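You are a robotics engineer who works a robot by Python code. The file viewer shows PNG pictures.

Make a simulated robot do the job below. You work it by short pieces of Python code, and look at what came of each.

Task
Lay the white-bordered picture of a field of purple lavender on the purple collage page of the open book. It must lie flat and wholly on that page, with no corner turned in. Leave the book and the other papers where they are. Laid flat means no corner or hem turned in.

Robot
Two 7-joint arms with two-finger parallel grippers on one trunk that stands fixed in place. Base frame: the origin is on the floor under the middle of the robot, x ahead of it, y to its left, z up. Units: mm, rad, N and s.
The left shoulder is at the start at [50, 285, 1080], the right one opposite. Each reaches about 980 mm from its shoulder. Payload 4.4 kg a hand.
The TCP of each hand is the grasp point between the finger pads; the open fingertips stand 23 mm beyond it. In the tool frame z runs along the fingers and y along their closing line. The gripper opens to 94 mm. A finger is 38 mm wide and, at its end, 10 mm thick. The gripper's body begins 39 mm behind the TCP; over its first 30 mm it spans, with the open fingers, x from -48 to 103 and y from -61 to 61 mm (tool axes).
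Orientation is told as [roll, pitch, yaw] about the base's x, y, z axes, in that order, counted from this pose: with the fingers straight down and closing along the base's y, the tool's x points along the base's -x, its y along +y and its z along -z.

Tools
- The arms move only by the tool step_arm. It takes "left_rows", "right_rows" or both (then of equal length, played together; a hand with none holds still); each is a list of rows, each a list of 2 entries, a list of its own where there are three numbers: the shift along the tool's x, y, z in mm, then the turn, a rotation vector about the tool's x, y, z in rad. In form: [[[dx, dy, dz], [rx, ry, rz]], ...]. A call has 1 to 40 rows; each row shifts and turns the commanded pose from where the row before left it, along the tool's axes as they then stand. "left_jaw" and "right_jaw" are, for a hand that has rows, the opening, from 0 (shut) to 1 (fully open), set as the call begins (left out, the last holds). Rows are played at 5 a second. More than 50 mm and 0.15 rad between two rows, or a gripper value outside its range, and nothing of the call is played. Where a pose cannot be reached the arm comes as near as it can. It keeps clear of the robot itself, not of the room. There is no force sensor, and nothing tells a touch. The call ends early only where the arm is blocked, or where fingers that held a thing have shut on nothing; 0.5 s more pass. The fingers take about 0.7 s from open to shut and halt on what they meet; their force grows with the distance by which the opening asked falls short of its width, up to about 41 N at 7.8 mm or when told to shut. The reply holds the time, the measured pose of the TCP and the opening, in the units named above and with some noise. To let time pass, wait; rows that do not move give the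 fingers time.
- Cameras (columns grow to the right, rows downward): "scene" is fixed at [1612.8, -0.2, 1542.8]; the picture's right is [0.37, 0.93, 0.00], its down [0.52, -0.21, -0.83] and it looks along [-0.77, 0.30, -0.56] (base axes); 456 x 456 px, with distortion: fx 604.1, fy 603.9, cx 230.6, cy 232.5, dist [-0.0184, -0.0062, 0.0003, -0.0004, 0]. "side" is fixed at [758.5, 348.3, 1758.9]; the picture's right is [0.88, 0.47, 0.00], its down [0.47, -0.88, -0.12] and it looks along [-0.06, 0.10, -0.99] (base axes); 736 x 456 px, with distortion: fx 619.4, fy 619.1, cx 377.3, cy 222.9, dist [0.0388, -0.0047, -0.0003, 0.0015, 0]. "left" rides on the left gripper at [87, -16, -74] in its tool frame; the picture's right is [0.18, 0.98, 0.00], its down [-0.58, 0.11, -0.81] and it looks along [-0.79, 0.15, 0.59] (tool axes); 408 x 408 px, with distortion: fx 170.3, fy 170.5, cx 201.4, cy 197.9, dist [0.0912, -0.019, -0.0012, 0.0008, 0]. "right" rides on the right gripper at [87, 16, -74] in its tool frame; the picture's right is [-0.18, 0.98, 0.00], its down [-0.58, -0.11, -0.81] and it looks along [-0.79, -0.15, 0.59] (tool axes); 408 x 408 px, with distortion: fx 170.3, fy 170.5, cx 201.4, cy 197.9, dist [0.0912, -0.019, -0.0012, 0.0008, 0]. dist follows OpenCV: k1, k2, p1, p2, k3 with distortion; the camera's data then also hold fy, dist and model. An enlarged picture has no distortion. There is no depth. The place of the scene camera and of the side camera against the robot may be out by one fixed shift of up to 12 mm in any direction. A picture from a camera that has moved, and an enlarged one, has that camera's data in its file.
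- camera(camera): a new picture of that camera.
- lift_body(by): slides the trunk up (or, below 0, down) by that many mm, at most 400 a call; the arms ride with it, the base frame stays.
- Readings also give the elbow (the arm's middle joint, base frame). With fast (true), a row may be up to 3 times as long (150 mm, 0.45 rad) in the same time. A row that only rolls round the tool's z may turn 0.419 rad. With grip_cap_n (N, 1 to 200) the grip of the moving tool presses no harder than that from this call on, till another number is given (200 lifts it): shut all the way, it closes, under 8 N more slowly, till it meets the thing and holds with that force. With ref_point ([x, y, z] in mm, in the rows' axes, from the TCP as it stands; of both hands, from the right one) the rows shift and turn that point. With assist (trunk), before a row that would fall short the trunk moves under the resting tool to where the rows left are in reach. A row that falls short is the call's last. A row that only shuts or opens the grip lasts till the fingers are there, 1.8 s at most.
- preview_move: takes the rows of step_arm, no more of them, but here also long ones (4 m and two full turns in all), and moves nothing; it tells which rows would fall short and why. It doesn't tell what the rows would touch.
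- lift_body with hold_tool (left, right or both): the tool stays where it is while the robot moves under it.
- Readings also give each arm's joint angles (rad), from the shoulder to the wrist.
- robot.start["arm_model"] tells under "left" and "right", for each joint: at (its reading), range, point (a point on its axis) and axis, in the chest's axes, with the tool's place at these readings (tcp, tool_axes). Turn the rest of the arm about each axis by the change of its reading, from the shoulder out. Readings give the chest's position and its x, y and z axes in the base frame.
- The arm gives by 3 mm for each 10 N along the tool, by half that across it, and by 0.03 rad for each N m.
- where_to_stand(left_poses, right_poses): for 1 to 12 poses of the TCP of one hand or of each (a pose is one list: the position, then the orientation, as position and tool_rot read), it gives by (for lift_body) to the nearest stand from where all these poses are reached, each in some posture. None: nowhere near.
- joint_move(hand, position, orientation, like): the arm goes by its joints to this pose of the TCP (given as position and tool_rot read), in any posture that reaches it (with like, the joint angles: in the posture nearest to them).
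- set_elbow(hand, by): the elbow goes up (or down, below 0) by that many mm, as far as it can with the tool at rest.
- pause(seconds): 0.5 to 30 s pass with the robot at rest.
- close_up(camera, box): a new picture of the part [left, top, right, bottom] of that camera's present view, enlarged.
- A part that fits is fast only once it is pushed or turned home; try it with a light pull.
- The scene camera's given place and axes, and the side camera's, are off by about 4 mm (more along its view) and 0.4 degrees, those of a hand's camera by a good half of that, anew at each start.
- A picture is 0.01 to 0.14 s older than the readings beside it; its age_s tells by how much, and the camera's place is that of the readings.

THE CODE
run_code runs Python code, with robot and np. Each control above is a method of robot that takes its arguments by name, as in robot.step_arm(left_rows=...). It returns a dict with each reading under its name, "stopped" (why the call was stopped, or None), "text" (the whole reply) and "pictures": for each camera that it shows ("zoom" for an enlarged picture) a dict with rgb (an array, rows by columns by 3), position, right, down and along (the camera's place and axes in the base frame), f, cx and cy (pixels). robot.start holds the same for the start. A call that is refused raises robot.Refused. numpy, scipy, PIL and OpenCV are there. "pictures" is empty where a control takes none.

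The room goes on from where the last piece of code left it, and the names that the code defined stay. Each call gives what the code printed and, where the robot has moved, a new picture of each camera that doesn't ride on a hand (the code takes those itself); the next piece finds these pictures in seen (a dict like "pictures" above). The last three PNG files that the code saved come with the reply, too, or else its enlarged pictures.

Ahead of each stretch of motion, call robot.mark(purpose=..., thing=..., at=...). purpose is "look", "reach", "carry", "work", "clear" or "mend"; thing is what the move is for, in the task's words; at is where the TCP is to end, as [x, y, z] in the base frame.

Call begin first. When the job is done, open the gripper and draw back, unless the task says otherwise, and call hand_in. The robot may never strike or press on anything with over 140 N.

Request:
begin()

```text
The code runs in /workdir/runs/start0.
t: 0.0
left_position: [502.3, 507.7, 1040.5]
left_tool_rot: [0.003, 0.0, -0.001]
left_width: 94.5
left_joint angles: [1.114, 1.258, -0.714, 1.874, 1.562, -2.011, 0.555]
left_elbow: [181.5, 682.0, 1029.2]
right_position: [584.4, 81.6, 1002.6]
right_tool_rot: [0.001, -0.001, 0.001]
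right_width: 94.3
right_joint angles: [1.639, 0.077, -1.456, 1.398, -1.524, 1.702, -1.813]
right_elbow: [471.6, -295.8, 1112.3]
trunk travel left (down, up): [-160.0, 404.0]
chest position: [-0.2, -0.4, 1080.0]
chest axes: [[1.0, 0.0004, 0.0], [-0.0004, 1.0, 0.0], [0.0, 0.0, 1.0]]
at 0 s; pictures: scene, side
```

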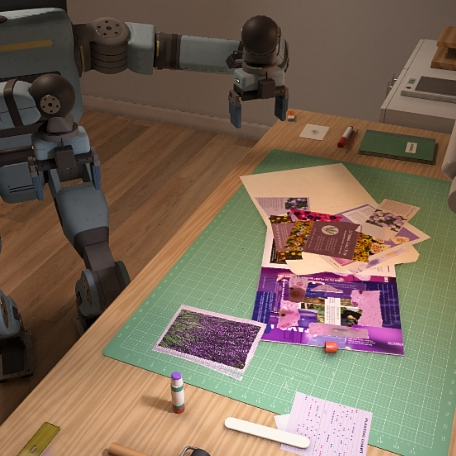

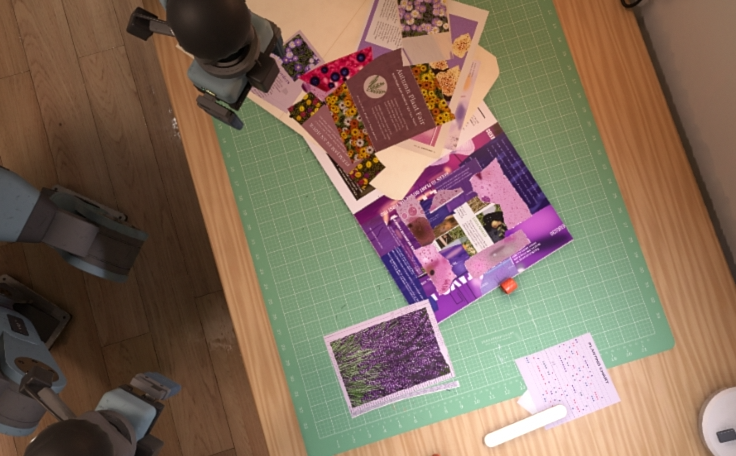

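```python
import json
from PIL import Image
print(robot.start.keys())
print(robot.start['arm_model'])
for k,v in robot.start['pictures'].items():
    print(k,{a:b for a,b in v.items() if a!='rgb'})
z1=robot.close_up(camera='side',box=[310,280,470,440])
z2=robot.close_up(camera='scene',box=[140,280,290,400])
z3=robot.close_up(camera='side',box=[330,90,590,350])
for i,z in enumerate([z1,z2,z3]):
    p=z['pictures']['zoom']; print({a:b for a,b in p.items() if a!='rgb'},p['rgb'].shape)
    Image.fromarray(p['rgb']).save(f'z{i}.png')
```

```text
dict_keys(['stopped', 'text', 't', 'left_position', 'left_tool_rot', 'left_width', 'left_joint angles', 'left_elbow', 'right_position', 'right_tool_rot', 'right_width', 'right_joint angles', 'right_elbow', 'trunk travel left (down, up)', 'chest position', 'chest axes', 'pictures', 'arm_model'])
{'left': {'at': [1.11387, 1.25891, -0.71419, 1.87536, 1.56172, -2.0101, 0.55571], 'range': [[-1.15192, 2.96706], [-0.40143, 2.56563], [-2.56563, 2.56563], [0.03491, 2.51327], [-2.86234, 2.86234], [-2.00713, 2.00713], [-3.00197, 3.00197]], 'point': [[50.0, 209.4, 0.0], [50.0, 285.0, 0.0], [84.7, 404.9, -17.1], [183.5, 680.7, -48.8], [292.6, 636.6, 5.5], [501.8, 506.8, 121.1], [501.8, 506.8, 66.1]], 'axis': [[0.0, -1.0, 0.0], [0.4411, 0.0, 0.8974], [-0.2754, -0.9517, 0.1354], [0.3565, -0.2319, -0.9051], [-0.7691, 0.4772, -0.4252], [-0.5272, -0.8497, 0.0], [0.0, 0.0, 1.0]], 'slides': [False, False, False, False, False, False, False], 'tcp': [501.8, 506.8, -40.9], 'tool_axes': [[-1.0, -0.0004, 0.0], [-0.0004, 1.0, 0.0], [0.0, 0.0, -1.0]]}, 'right': {'at': [1.63886, 0.07697, -1.45508, 1.39731, -1.52437, 1.70152, -1.81357], 'range': [[-1.15192, 2.96706], [-0.40143, 2.56563], [-2.56563, 2.56563], [0.03491, 2.51327], [-2.86234, 2.86234], [-2.00713, 2.00713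], [-3.00197, 3.00197]], 'point': [[50.0, -209.4, 0.0], [50.0, -285.0, 0.0], [175.3, -294.7, 8.5], [469.2, -297.5, 30.9], [519.1, -179.3, 48.5], [584.2, 82.5, 83.9], [584.2, 82.5, 28.9]], 'axis': [[0.0, -1.0, 0.0], [0.068, 0.0, -0.9977], [0.9947, -0.0769, 0.0678], [-0.0764, -0.1151, 0.9904], [0.2391, 0.9622, 0.1302], [-0.9705, 0.2412, 0.0], [-0.0001, -0.0002, -1.0]], 'slides': [False, False, False, False, False, False, False], 'tcp': [584.1, 82.4, -78.1], 'tool_axes': [[-1.0, 0.0008, 0.0001], [0.0008, 1.0, -0.0002], [-0.0001, -0.0002, -1.0]]}}
scene {'position': array([ 1.6128e+03, -2.0000e-01,  1.5428e+03]), 'right': array([0.3669, 0.9303, 0.    ]), 'down': array([ 0.5248, -0.207 , -0.8257]), 'along': array([-0.7681,  0.3029, -0.5642]), 'f': 604.1, 'cx': 230.6, 'cy': 232.5, 'fy': 603.9, 'dist': array([-0.0184, -0.0062,  0.0003, -0.0004,  0.    ]), 'model': 'radial', 'age_s': 0.124}
right {'position': array([ 497.5,   98.7, 1076.5]), 'right': array([ 0.1844,  0.9828, -0.0018]), 'down': array([ 0.5812, -0.1075,  0.8067]), 'along': array([ 0.7926, -0.1498, -0.591 ]), 'f': 170.3, 'cx': 201.4, 'cy': 197.9, 'fy': 170.5, 'dist': array([ 0.0912, -0.019 , -0.0012,  0.0008,  0.    ]), 'model': 'radial', 'age_s': 0.132}
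left {'position': array([ 414. ,  490.2, 1111.9]), 'right': array([-1.849e-01,  9.828e-01,  1.000e-04]), 'down': array([0.5809, 0.1093, 0.8066]), 'along': array([ 0.7927,  0.1493, -0.591 ]), 'f': 170.3, 'cx': 201.4, 'cy': 197.9, 'fy': 170.5, 'dist': array([ 0.0912, -0.019 , -0.0012,  0.0008,  0.    ]), 'model': 'radial', 'age_s': 0.111}
side {'position': array([ 758.5,  348.3, 1758.9]), 'right': array([0.8822, 0.4709, 0.    ]), 'down': array([ 0.4676, -0.8761, -0.1175]), 'along': array([-0.0553,  0.1036, -0.9931]), 'f': 619.4, 'cx': 377.3, 'cy': 222.9, 'fy': 619.1, 'dist': array([ 0.0388, -0.0047, -0.0003,  0.0015,  0.    ]), 'model': 'radial', 'age_s': 0.112}
{'position': array([ 758.5,  348.3, 1758.9]), 'right': array([0.8822, 0.4709, 0.    ]), 'down': array([ 0.4676, -0.8761, -0.1175]), 'along': array([-0.0553,  0.1036, -0.9931]), 'f': 1768.2, 'cx': 331.8, 'cy': -163.0, 'age_s': 0.112} (454, 736, 3)
{'position': array([ 1.6128e+03, -2.0000e-01,  1.5428e+03]), 'right': array([0.3669, 0.9303, 0.    ]), 'down': array([ 0.5248, -0.207 , -0.8257]), 'along': array([-0.7681,  0.3029, -0.5642]), 'f': 1834.1, 'cx': 275.3, 'cy': -99.1, 'age_s': 0.124} (456, 456, 3)
{'position': array([ 758.5,  348.3, 1758.9]), 'right': array([0.8822, 0.4709, 0.    ]), 'down': array([ 0.4676, -0.8761, -0.1175]), 'along': array([-0.0553,  0.1036, -0.9931]), 'f': 1084.0, 'cx': 224.3, 'cy': 232.1, 'age_s': 0.112} (454, 736, 3)
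at 0 s; pictures: z0.png, z1.png, z2.png
```

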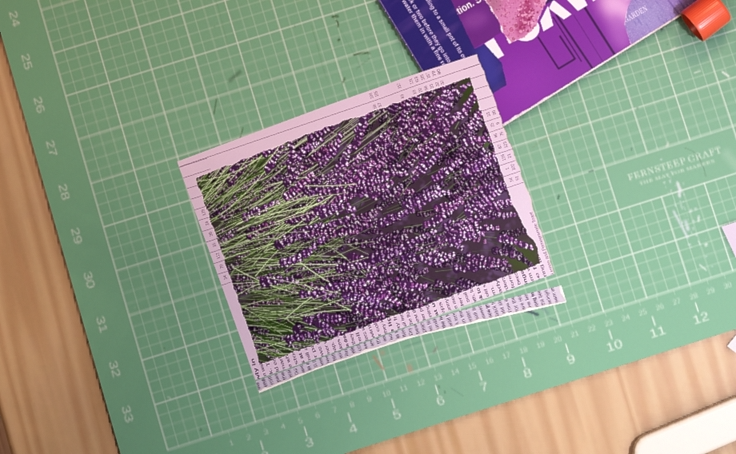

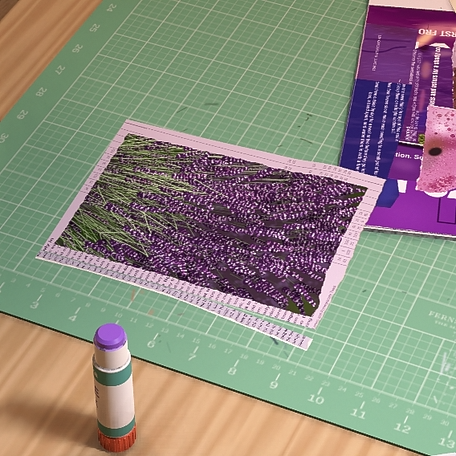

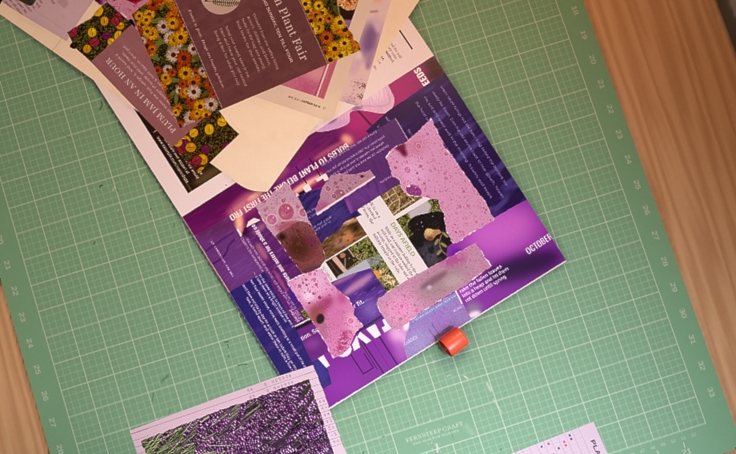

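```python
def zoom(cam,box,name=None,up=1):
    z=robot.close_up(camera=cam,box=box)
    p=z['pictures']['zoom']
    if name:
        im=Image.fromarray(p['rgb'])
        if up!=1: im=im.resize((im.width*up,im.height*up),Image.LANCZOS)
        im.save(name)
    print(name,p['f'],p['cx'],p['cy'],p['rgb'].shape)
    return p
a=zoom('side',[340,360,466,436],'a.png',2)
b=zoom('scene',[195,310,275,390],'b.png',2)
c=zoom('scene',[145,295,225,375],'c.png',2)
```

```text
a.png 3625.8 218.3 -794.7 (454, 736, 3)
b.png 3435.3 202.7 -441.0 (456, 456, 3)
c.png 3435.3 487.2 -355.7 (456, 456, 3)
at 0 s; pictures: a.png, b.png, c.png
```

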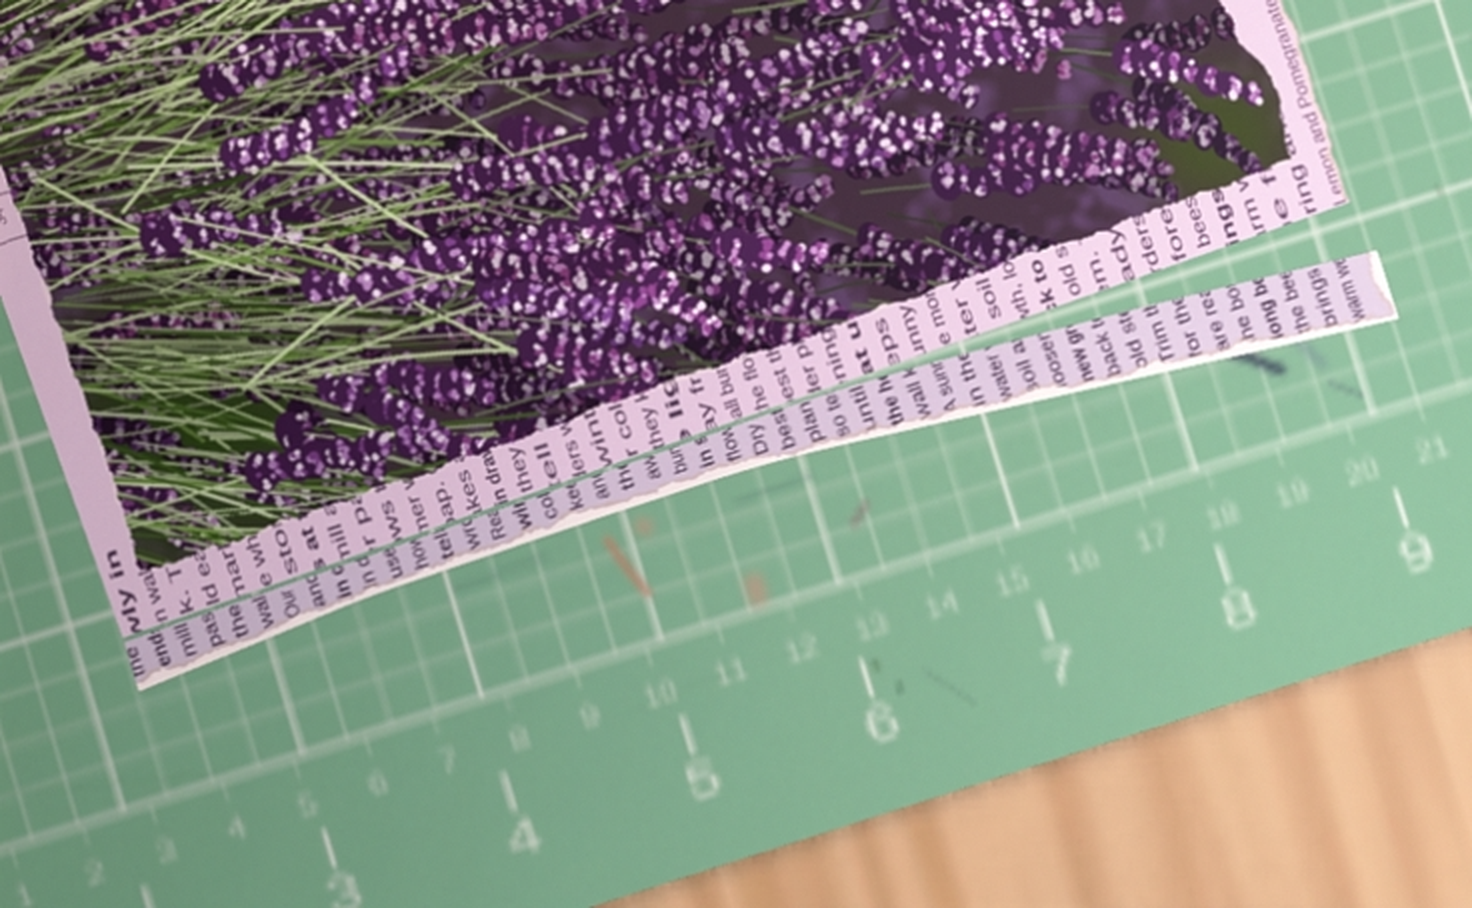

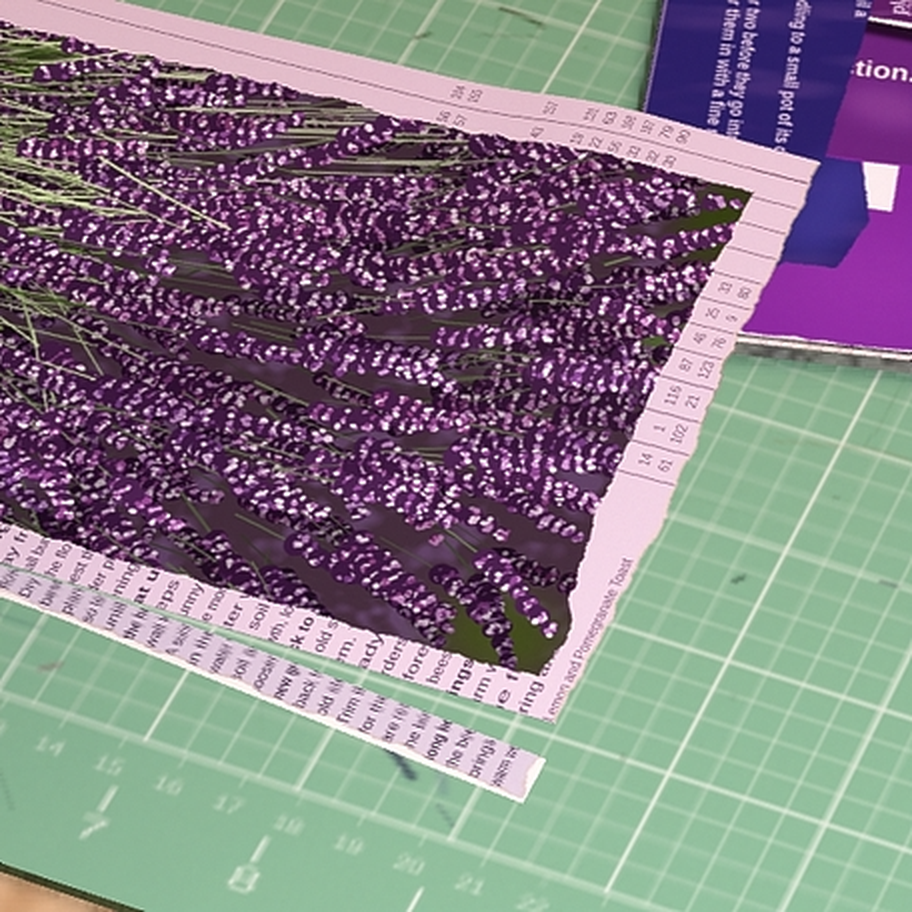

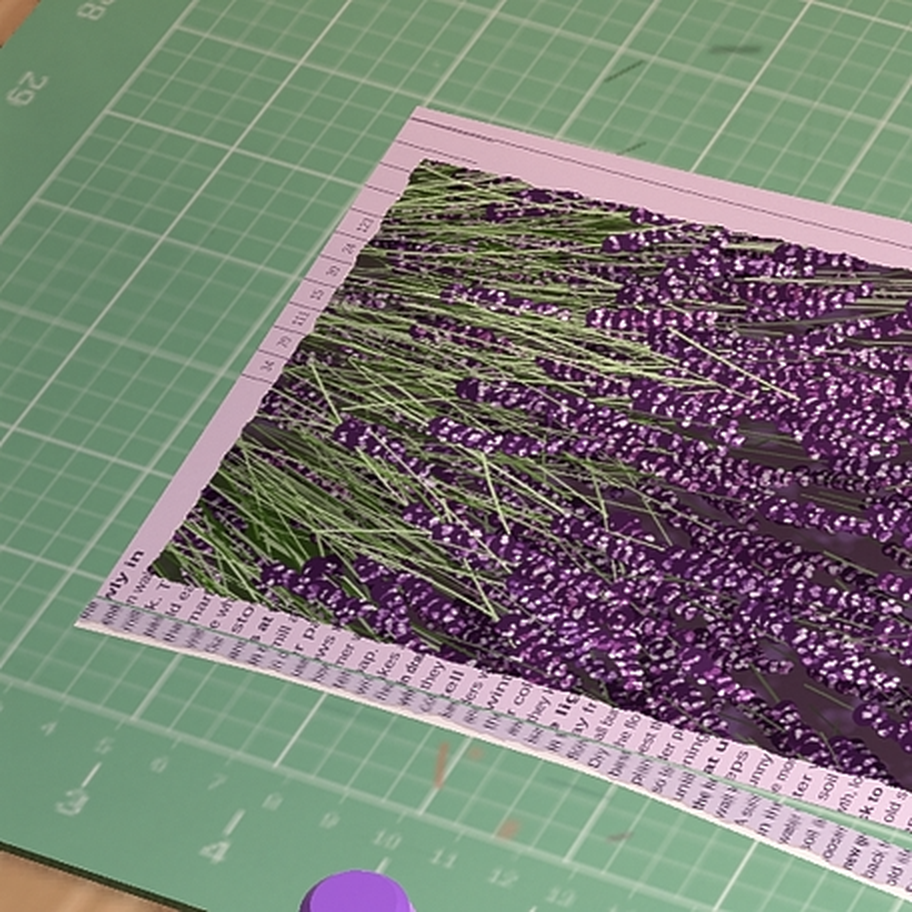

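```python
r=robot.camera(camera='right')['pictures']['right']; l=robot.camera(camera='left')['pictures']['left']
R0=r;L0=l
Image.fromarray(np.hstack([l['rgb'],r['rgb']])).resize((1632,816),Image.LANCZOS).save('h.png')
d=zoom('side',[380,280,480,342],'d.png',2)
e=zoom('scene',[235,300,285,350],'e.png',2)
```

```text
d.png 4539.6 -17.2 -418.2 (454, 736, 3)
e.png 5496.4 -39.7 -614.4 (456, 456, 3)
at 0 s; pictures: h.png, d.png, e.png
```

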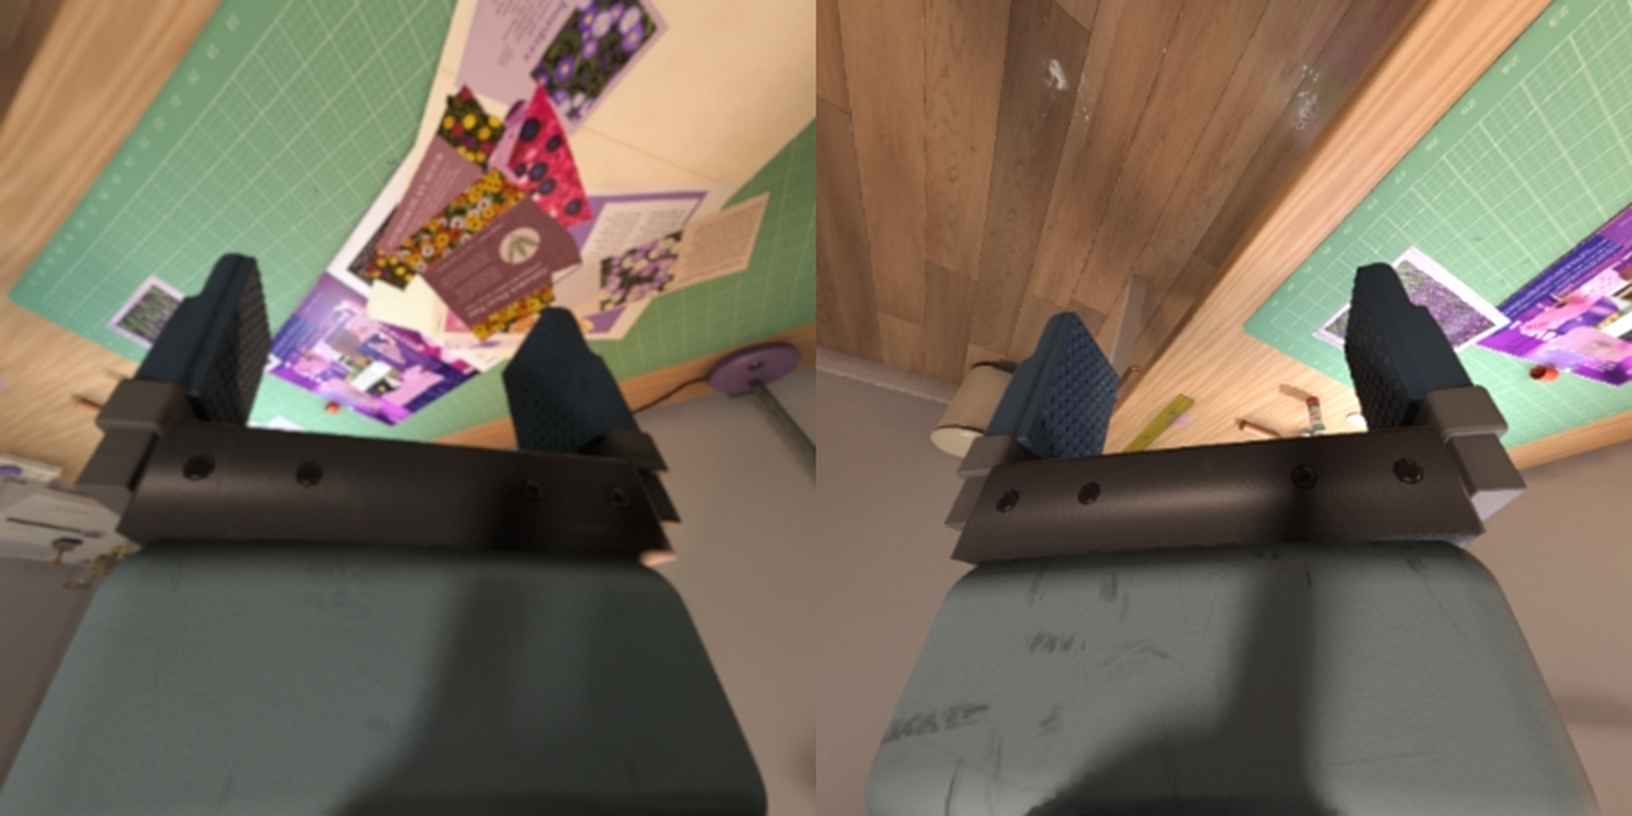

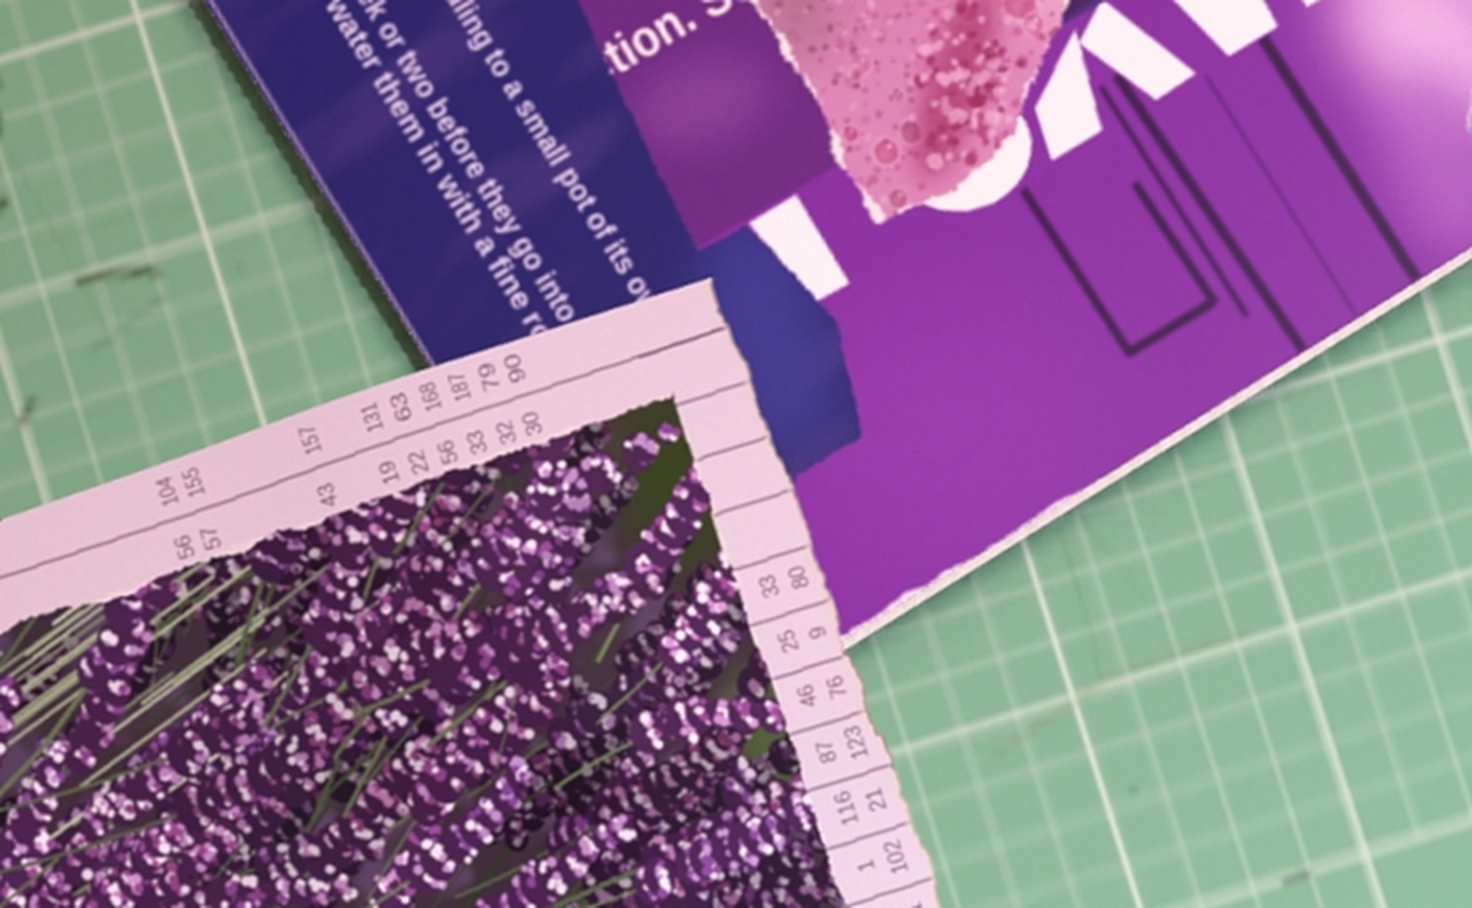

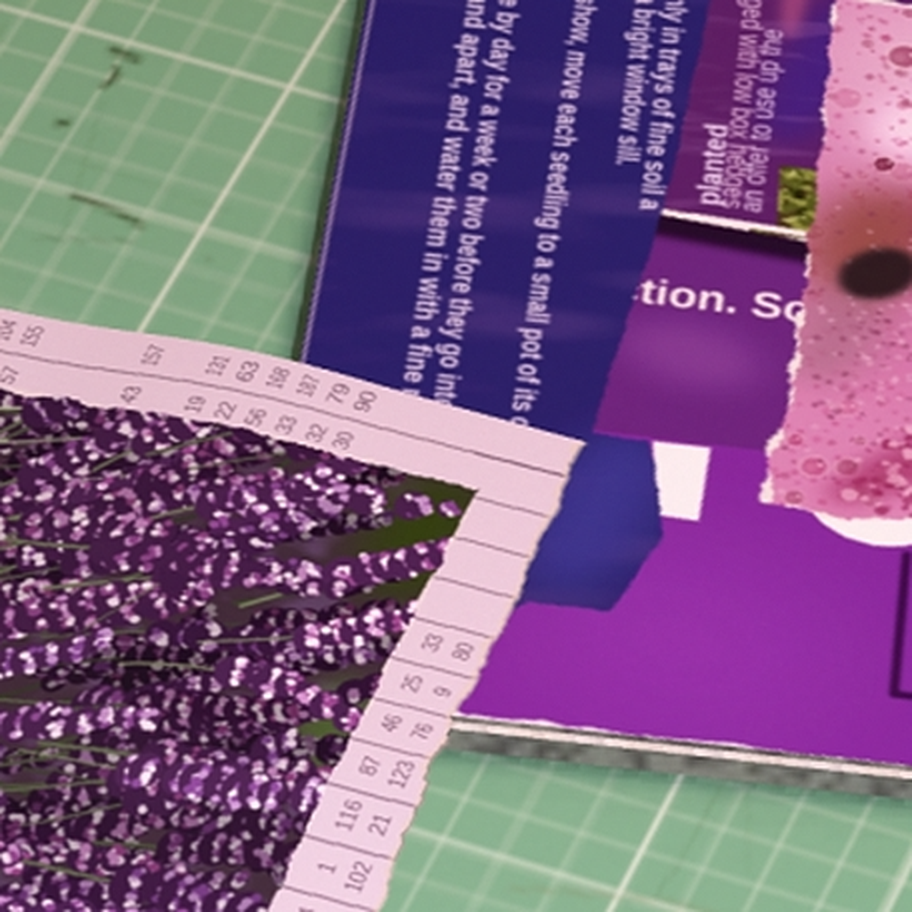

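```python
import cv2
def ray(p,u,v):
    fy=p.get('fy',p['f'])
    if 'dist' in p and p['dist'] is not None:
        K=np.array([[p['f'],0,p['cx']],[0,fy,p['cy']],[0,0,1]])
        x,y=cv2.undistortPointsIter(np.array([[[u,v]]],float),K,np.array(p['dist'],float),None,None,(3,100,1e-9))[0,0]
    else:
        x=(u-p['cx'])/p['f'];y=(v-p['cy'])/fy
    d=np.array(p['along'])+x*np.array(p['right'])+y*np.array(p['down'])
    return np.array(p['position'],float),d/np.linalg.norm(d)
def tri(rs):
    A=np.zeros((3,3));b=np.zeros(3)
    for o,d in rs:
        M=np.eye(3)-np.outer(d,d);A+=M;b+=M@o
    X=np.linalg.solve(A,b)
    return X,[round(float(np.linalg.norm(np.cross(X-o,d))),2) for o,d in rs]
def onz(p,u,v,z):
    o,d=ray(p,u,v);return o+d*(z-o[2])/d[2]
def proj(p,X):
    X=np.atleast_2d(np.array(X,float))-p['position']
    c=np.stack([X@p['right'],X@p['down'],X@p['along']],1)
    x=c[:,0]/c[:,2];y=c[:,1]/c[:,2]
    if 'dist' in p and p['dist'] is not None:
        k1,k2,p1,p2,k3=p['dist'];r2=x*x+y*y;q=1+k1*r2+k2*r2**2+k3*r2**3
        x,y=x*q+2*p1*x*y+p2*(r2+2*x*x),y*q+p1*(r2+2*y*y)+2*p2*x*y
    return np.stack([p['cx']+p['f']*x,p['cy']+p.get('fy',p['f'])*y],1)
def r2(p,u,v,up=2): return ray(p,(u+.5)/up-.5,(v+.5)/up-.5)
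np.set_printoptions(precision=1,suppress=True)
Z0=z1['pictures']['zoom'];Z1=z2['pictures']['zoom'];Z2=z3['pictures']['zoom']
print('corner on book',tri([r2(d,712,279),r2(e,585,441)]))
print('inner',tri([r2(d,673,397),r2(e,477,490)]))
print('white patch',tri([r2(d,849,283),r2(e,699,521)]))
print('blue',tri([r2(d,860,437),r2(e,610,610)]))
print('far right corner',tri([r2(a,1349,202),r2(b,556,722)]))
print('strip end',tri([r2(a,1397,317),r2(b,523,802)]))
print('strip end2',tri([r2(a,1377,252),r2(b,546,760)]))
print('strip near',tri([r2(a,140,690),r2(c,75,626)]))
print('near right',tri([r2(a,122,638),r2(c,95,598)]))
print('near left',tri([ray(Z0,178,157),r2(c,417,106)]))
print('mat mark',tri([r2(a,650,596),r2(c,440,786)]))
print('mat mark2',tri([r2(a,1283,370),r2(b,412,778)]))
print('mat mark3',tri([r2(d,79,281),r2(e,71,196)]))
```

```text
corner on book (array([834. , 383.2, 736.6]), [0.36, 0.36])
inner (array([836.3, 369.6, 736.2]), [0.32, 0.32])
white patch (array([847.9, 390.1, 734.9]), [0.31, 0.31])
blue (array([856.9, 375.6, 735.1]), [0.23, 0.23])
far right corner (array([930.3, 294.3, 732.5]), [0.22, 0.22])
strip end (array([943.2, 283.5, 732.2]), [0.3, 0.3])
strip end2 (array([936.8, 290. , 732.3]), [0.3, 0.3])
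strip near (array([813.8, 157.6, 731.6]), [0.23, 0.23])
near right (array([808.3, 162.4, 731. ]), [0.24, 0.24])
near left (array([710. , 249.9, 729.2]), [1.15, 1.15])
mat mark (array([869.7, 201.9, 732.4]), [0.18, 0.18])
mat mark2 (array([932.6, 269.6, 732.2]), [0.48, 0.48])
mat mark3 (array([771.8, 349.6, 730.6]), [0.42, 0.42])
at 0 s; pictures: none, as the robot has not moved
```

```python
def ortho(p,z,x0,x1,y0,y1,s=2,grid=50):
    # image: up = +x, left = +y
    H=int((x1-x0)*s);W=int((y1-y0)*s)
    xs=x1-(np.arange(H)+.5)/s; ys=y1-(np.arange(W)+.5)/s
    X,Y=np.meshgrid(xs,ys,indexing='ij')
    uv=proj(p,np.stack([X.ravel(),Y.ravel(),np.full(X.size,z)],1)).astype(np.float32)
    im=cv2.remap(p['rgb'],uv[:,0].reshape(H,W),uv[:,1].reshape(H,W),cv2.INTER_CUBIC).copy()
    if grid:
        for x in range(int(np.ceil(x0/grid)*grid),int(x1)+1,grid):
            for y in range(int(np.ceil(y0/grid)*grid),int(y1)+1,grid):
                cv2.drawMarker(im,(int((y1-y)*s),int((x1-x)*s)),(255,255,0),cv2.MARKER_CROSS,8,1)
            cv2.putText(im,str(x),(2,int((x1-x)*s)),0,.45,(0,0,255),1)
        for y in range(int(np.ceil(y0/grid)*grid),int(y1)+1,grid):
            cv2.putText(im,str(y),(int((y1-y)*s),H-4),0,.45,(0,0,255),1)
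    return im
S0=robot.start['pictures']['side'];C0=robot.start['pictures']['scene']
w=zoom('side',[300,100,600,440])
Image.fromarray(ortho(w,734,550,1100,100,700)).save('o1.png')
Image.fromarray(ortho(C0,731,200,1400,-200,1100,s=0.8,grid=100)).save('o2.png')
Image.fromarray(ortho(S0,731,200,1400,-200,1100,s=0.8,grid=100)).save('o3.png')
```

```text
None 830.3 271.4 164.5 (454, 736, 3)
at 0 s; pictures: o1.png, o2.png, o3.png
```

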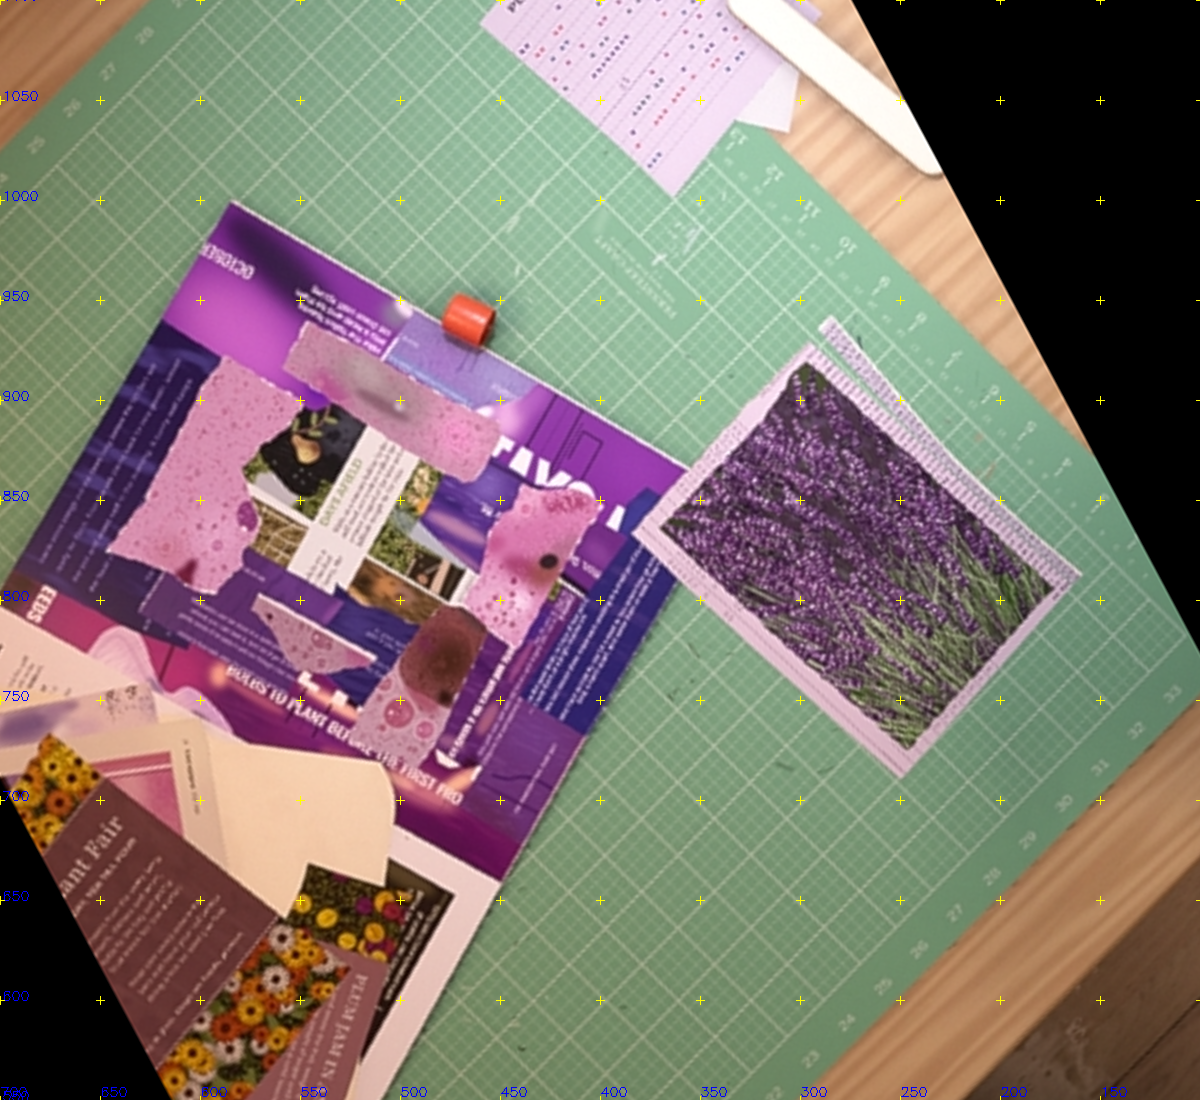

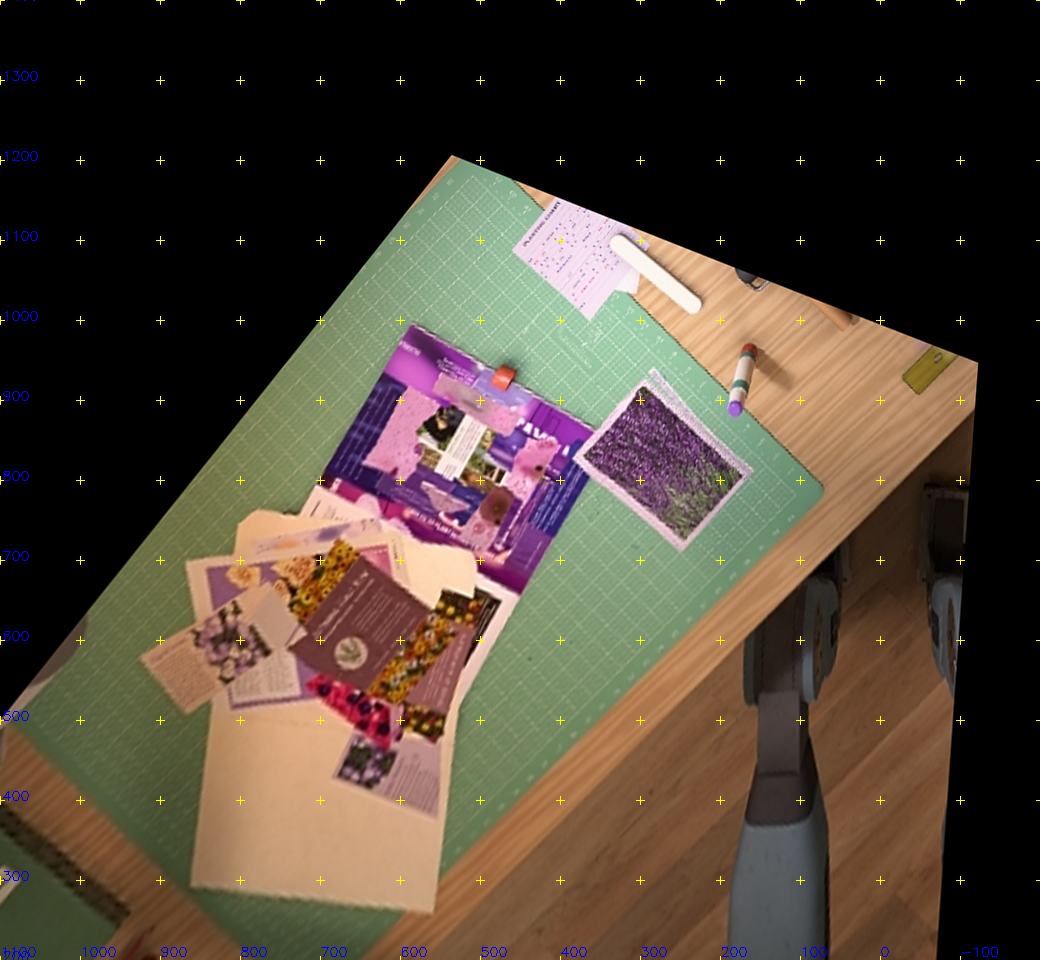

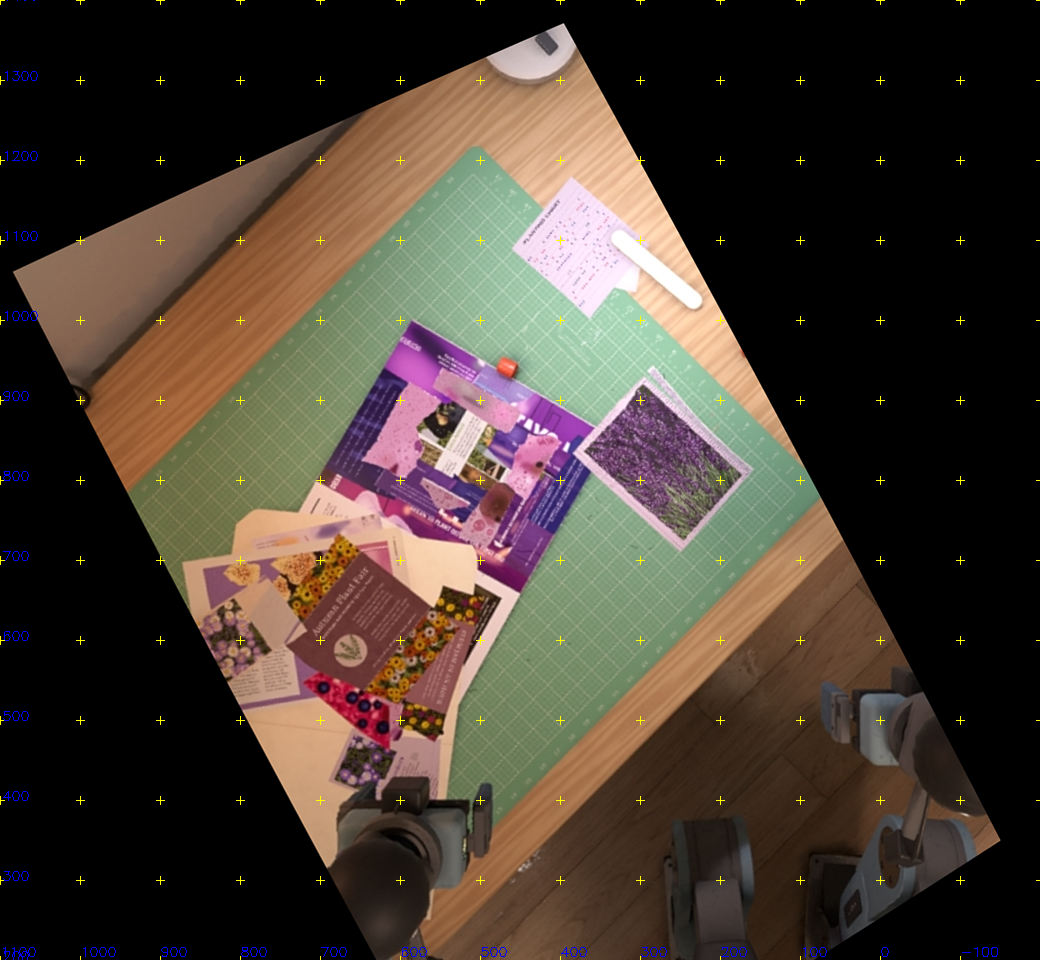

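```python
from scipy import ndimage as ndi
def tiles(cam,x0,x1,y0,y1,z=733,size=None):
    base=S0 if cam=='side' else C0
    uv=proj(base,[[x0,y0,z],[x0,y1,z],[x1,y0,z],[x1,y1,z]])
    H,W=base['rgb'].shape[:2]
    u0,v0=np.maximum(uv.min(0)-3,0);u1,v1=np.minimum(uv.max(0)+3,[W,H])
    tw,th=size or ((150,93) if cam=='side' else (90,90))
    out=[]
    for u in np.arange(u0,u1,tw-6):
        for v in np.arange(v0,v1,th-6):
            uu=int(min(u,W-tw));vv=int(min(v,H-th))
            out.append(robot.close_up(camera=cam,box=[uu,vv,uu+tw,vv+th])['pictures']['zoom'])
    return out
def mosaic(ps,zf,x0,x1,y0,y1,s=3):
    H=int((x1-x0)*s);W=int((y1-y0)*s)
    xs=x1-(np.arange(H)+.5)/s; ys=y1-(np.arange(W)+.5)/s
    X,Y=np.meshgrid(xs,ys,indexing='ij')
    Z=zf(X,Y) if callable(zf) else np.full(X.shape,zf)
    P=np.stack([X.ravel(),Y.ravel(),Z.ravel()],1)
    out=np.zeros((H,W,3),np.uint8)
    for p in ps:
        uv=proj(p,P).astype(np.float32);U=uv[:,0].reshape(H,W);V=uv[:,1].reshape(H,W)
        h,w=p['rgb'].shape[:2]
        m=(U>2)&(U<w-3)&(V>2)&(V<h-3)
        if m.any(): out[m]=cv2.remap(p['rgb'],U,V,cv2.INTER_LINEAR)[m]
    return out
def stereo(TS,TC,box,zs,s=2.5,sig=3,zf0=None):
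    sc=[]
    for z in zs:
        zf=(lambda X,Y:zf0(X,Y)+z) if zf0 else z
        A=mosaic(TS,zf,*box,s=s).astype(np.float32).mean(2);B=mosaic(TC,zf,*box,s=s).astype(np.float32).mean(2)
        g=lambda I,q:cv2.GaussianBlur(I,(0,0),q)
        A=g(A,.8)-g(A,4);B=g(B,.8)-g(B,4)
        sc.append(g(A*B,sig*s)/np.sqrt(g(A*A,sig*s)*g(B*B,sig*s)+1e-1))
    sc=np.array(sc);k=np.clip(sc.argmax(0),1,len(zs)-2)
    i,j=np.indices(k.shape);a_,b_,c_=sc[k-1,i,j],sc[k,i,j],sc[k+1,i,j]
    dz=np.clip(.5*(a_-c_)/(a_-2*b_+c_-1e-9),-1,1)
    return zs[k]+dz*(zs[1]-zs[0]),b_
box=(680,960,140,460)
TS=tiles('side',*box);TC=tiles('scene',*box);print(len(TS),len(TC))
Hm,Q=stereo(TS,TC,box,np.arange(727,741,.5))
def heat(Hm,Q,lo,hi,thr=.6):
    im=cv2.applyColorMap((np.clip((Hm-lo)/(hi-lo),0,1)*255).astype(np.uint8),cv2.COLORMAP_TURBO)[...,::-1].copy();im[Q<thr]=0;return im
Image.fromarray(np.hstack([mosaic(TS,733,*box,s=2.5),heat(Hm,Q,729,738)])).save('hm.png')
```

```text
6 6
at 0 s; pictures: hm.png
```

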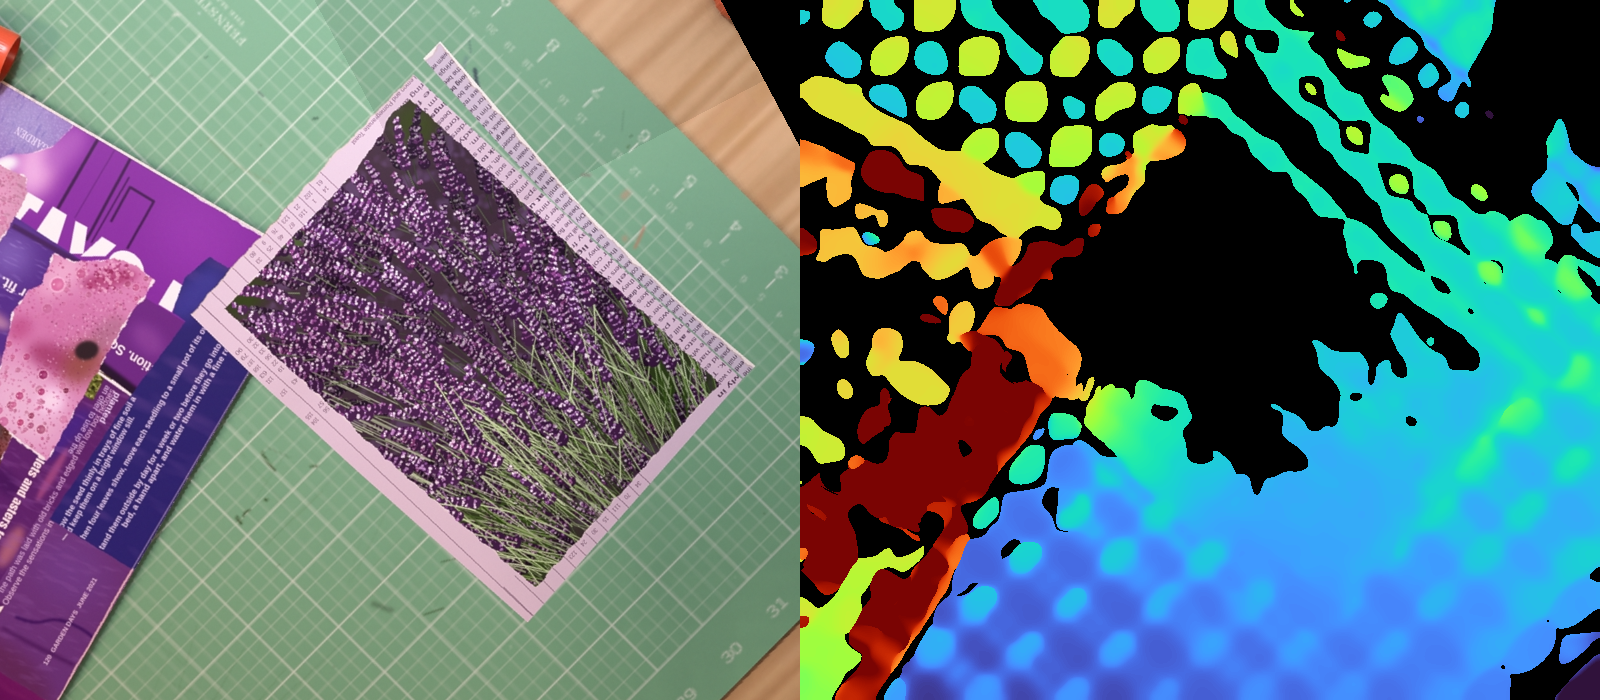

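```python
def match_heights(TS,TC,box,z=733,s=3,step=5,hw=6,sr=9,PS=None,PC=None):
    PS=PS or S0;PC=PC or C0
    g=lambda I,q:cv2.GaussianBlur(I,(0,0),q)
    A=mosaic(TS,z,*box,s=s).astype(np.float32).mean(2);B=mosaic(TC,z,*box,s=s).astype(np.float32).mean(2)
    A=g(A,1)-g(A,8);B=g(B,1)-g(B,8)
    h=int(hw*s);r=int(sr*s);out=[]
    for i in range(h+r,A.shape[0]-h-r,int(step*s)):
        for j in range(h+r,A.shape[1]-h-r,int(step*s)):
            T=A[i-h:i+h+1,j-h:j+h+1]
            if T.std()<1.5: continue
            M=cv2.matchTemplate(B[i-h-r:i+h+r+1,j-h-r:j+h+r+1],T,cv2.TM_CCOEFF_NORMED)
            k,l=np.unravel_index(M.argmax(),M.shape)
            if M[k,l]<.7 or min(k,l)==0 or max(k,l)==2*r: continue
            dk=.5*(M[k-1,l]-M[k+1,l])/(M[k-1,l]-2*M[k,l]+M[k+1,l]);dl=.5*(M[k,l-1]-M[k,l+1])/(M[k,l-1]-2*M[k,l]+M[k,l+1])
            Pa=np.array([box[1]-(i+.5)/s,box[3]-(j+.5)/s,z]);Pb=Pa-np.array([k+dk-r,l+dl-r,0])/s
            n=lambda v:v/np.linalg.norm(v)
            X,e=tri([(PS['position'],n(Pa-PS['position'])),(PC['position'],n(Pb-PC['position']))])
            out.append([*X,e[0],M[k,l]])
    return np.array(out)
pts=match_heights(TS,TC,box)
pts=pts[pts[:,3]<.7]
from matplotlib.path import Path
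```

```text
Traceback (most recent call last):
  File "code7", line 23, in <module>
    from matplotlib.path import Path
ModuleNotFoundError: No module named 'matplotlib'
at 0 s; pictures: none, as the robot has not moved
```

```python
M0=mosaic(TS,733,*box,s=4)
ii=((box[1]-pts[:,0])*4).astype(int);jj=((box[3]-pts[:,1])*4).astype(int)
Mb=M0.astype(int);green=((Mb[...,1]>Mb[...,0]+5)&(Mb[...,1]>120)).astype(np.uint8)
green=cv2.erode(cv2.morphologyEx(green,cv2.MORPH_CLOSE,np.ones((5,5))),np.ones((50,50)))
m=green[ii,jj]>0
Pm=pts[m]
for it in range(6):
    co=np.linalg.lstsq(np.c_[Pm[:,0]-800,Pm[:,1]-300,np.ones(len(Pm))],Pm[:,2],rcond=None)[0]
    res=Pm[:,2]-np.c_[Pm[:,0]-800,Pm[:,1]-300,np.ones(len(Pm))]@co
    Pm=Pm[np.abs(res)<max(2*res.std(),.15)]
print([round(x,4) for x in co],len(Pm),res.std())
matz=lambda x,y:co[0]*(x-800)+co[1]*(y-300)+co[2]
def show_h(pts,M0,box,name,s=4,every=2):
    im=(M0*.55).astype(np.uint8);seen_=set()
    for p in pts:
        key=(int(p[0]//(5*every)),int(p[1]//(5*every)))
        if key in seen_: continue
        seen_.add(key)
        cv2.putText(im,'%.1f'%(p[2]-matz(p[0],p[1])),(int((box[3]-p[1])*s)-12,int((box[1]-p[0])*s)+4),0,.42,(255,255,0),1,cv2.LINE_AA)
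    Image.fromarray(im).save(name)
show_h(pts,M0,box,'hm.png')
```

```text
[np.float64(0.0084), np.float64(-0.0029), np.float64(731.0728)] 863 0.06634739351583015
at 0 s; pictures: hm.png
```

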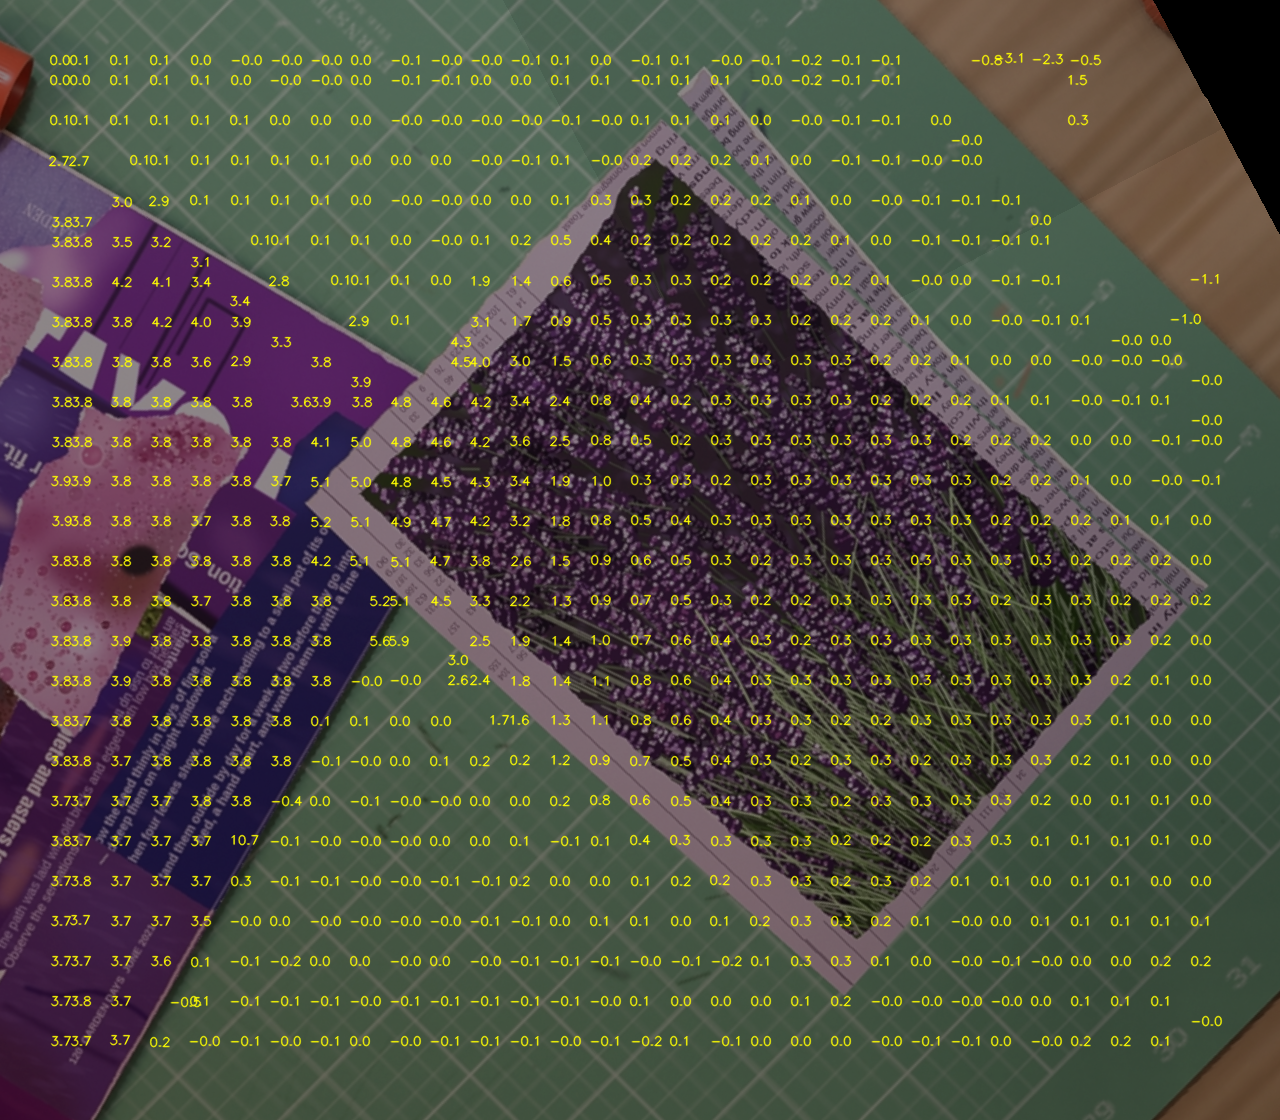

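```python
box2=(620,1020,320,740)
TS2=tiles('side',*box2);TC2=tiles('scene',*box2);print(len(TS2),len(TC2))
pts2=match_heights(TS2,TC2,box2,z=736,sr=14);pts2=pts2[pts2[:,3]<.9]
M2=mosaic(TS2,lambda X,Y:matz(X,Y)+3.8,*box2,s=3)
show_h(pts2,M2,box2,'hm2.png',s=3,every=3)
Image.fromarray(M2).save('m2.png')
fz=zoom('scene',[220,60,300,140],'fz.png',2)
```

```text
12 12
fz.png 3431.7 60.4 982.0 (456, 456, 3)
at 0 s; pictures: hm2.png, m2.png, fz.png
```

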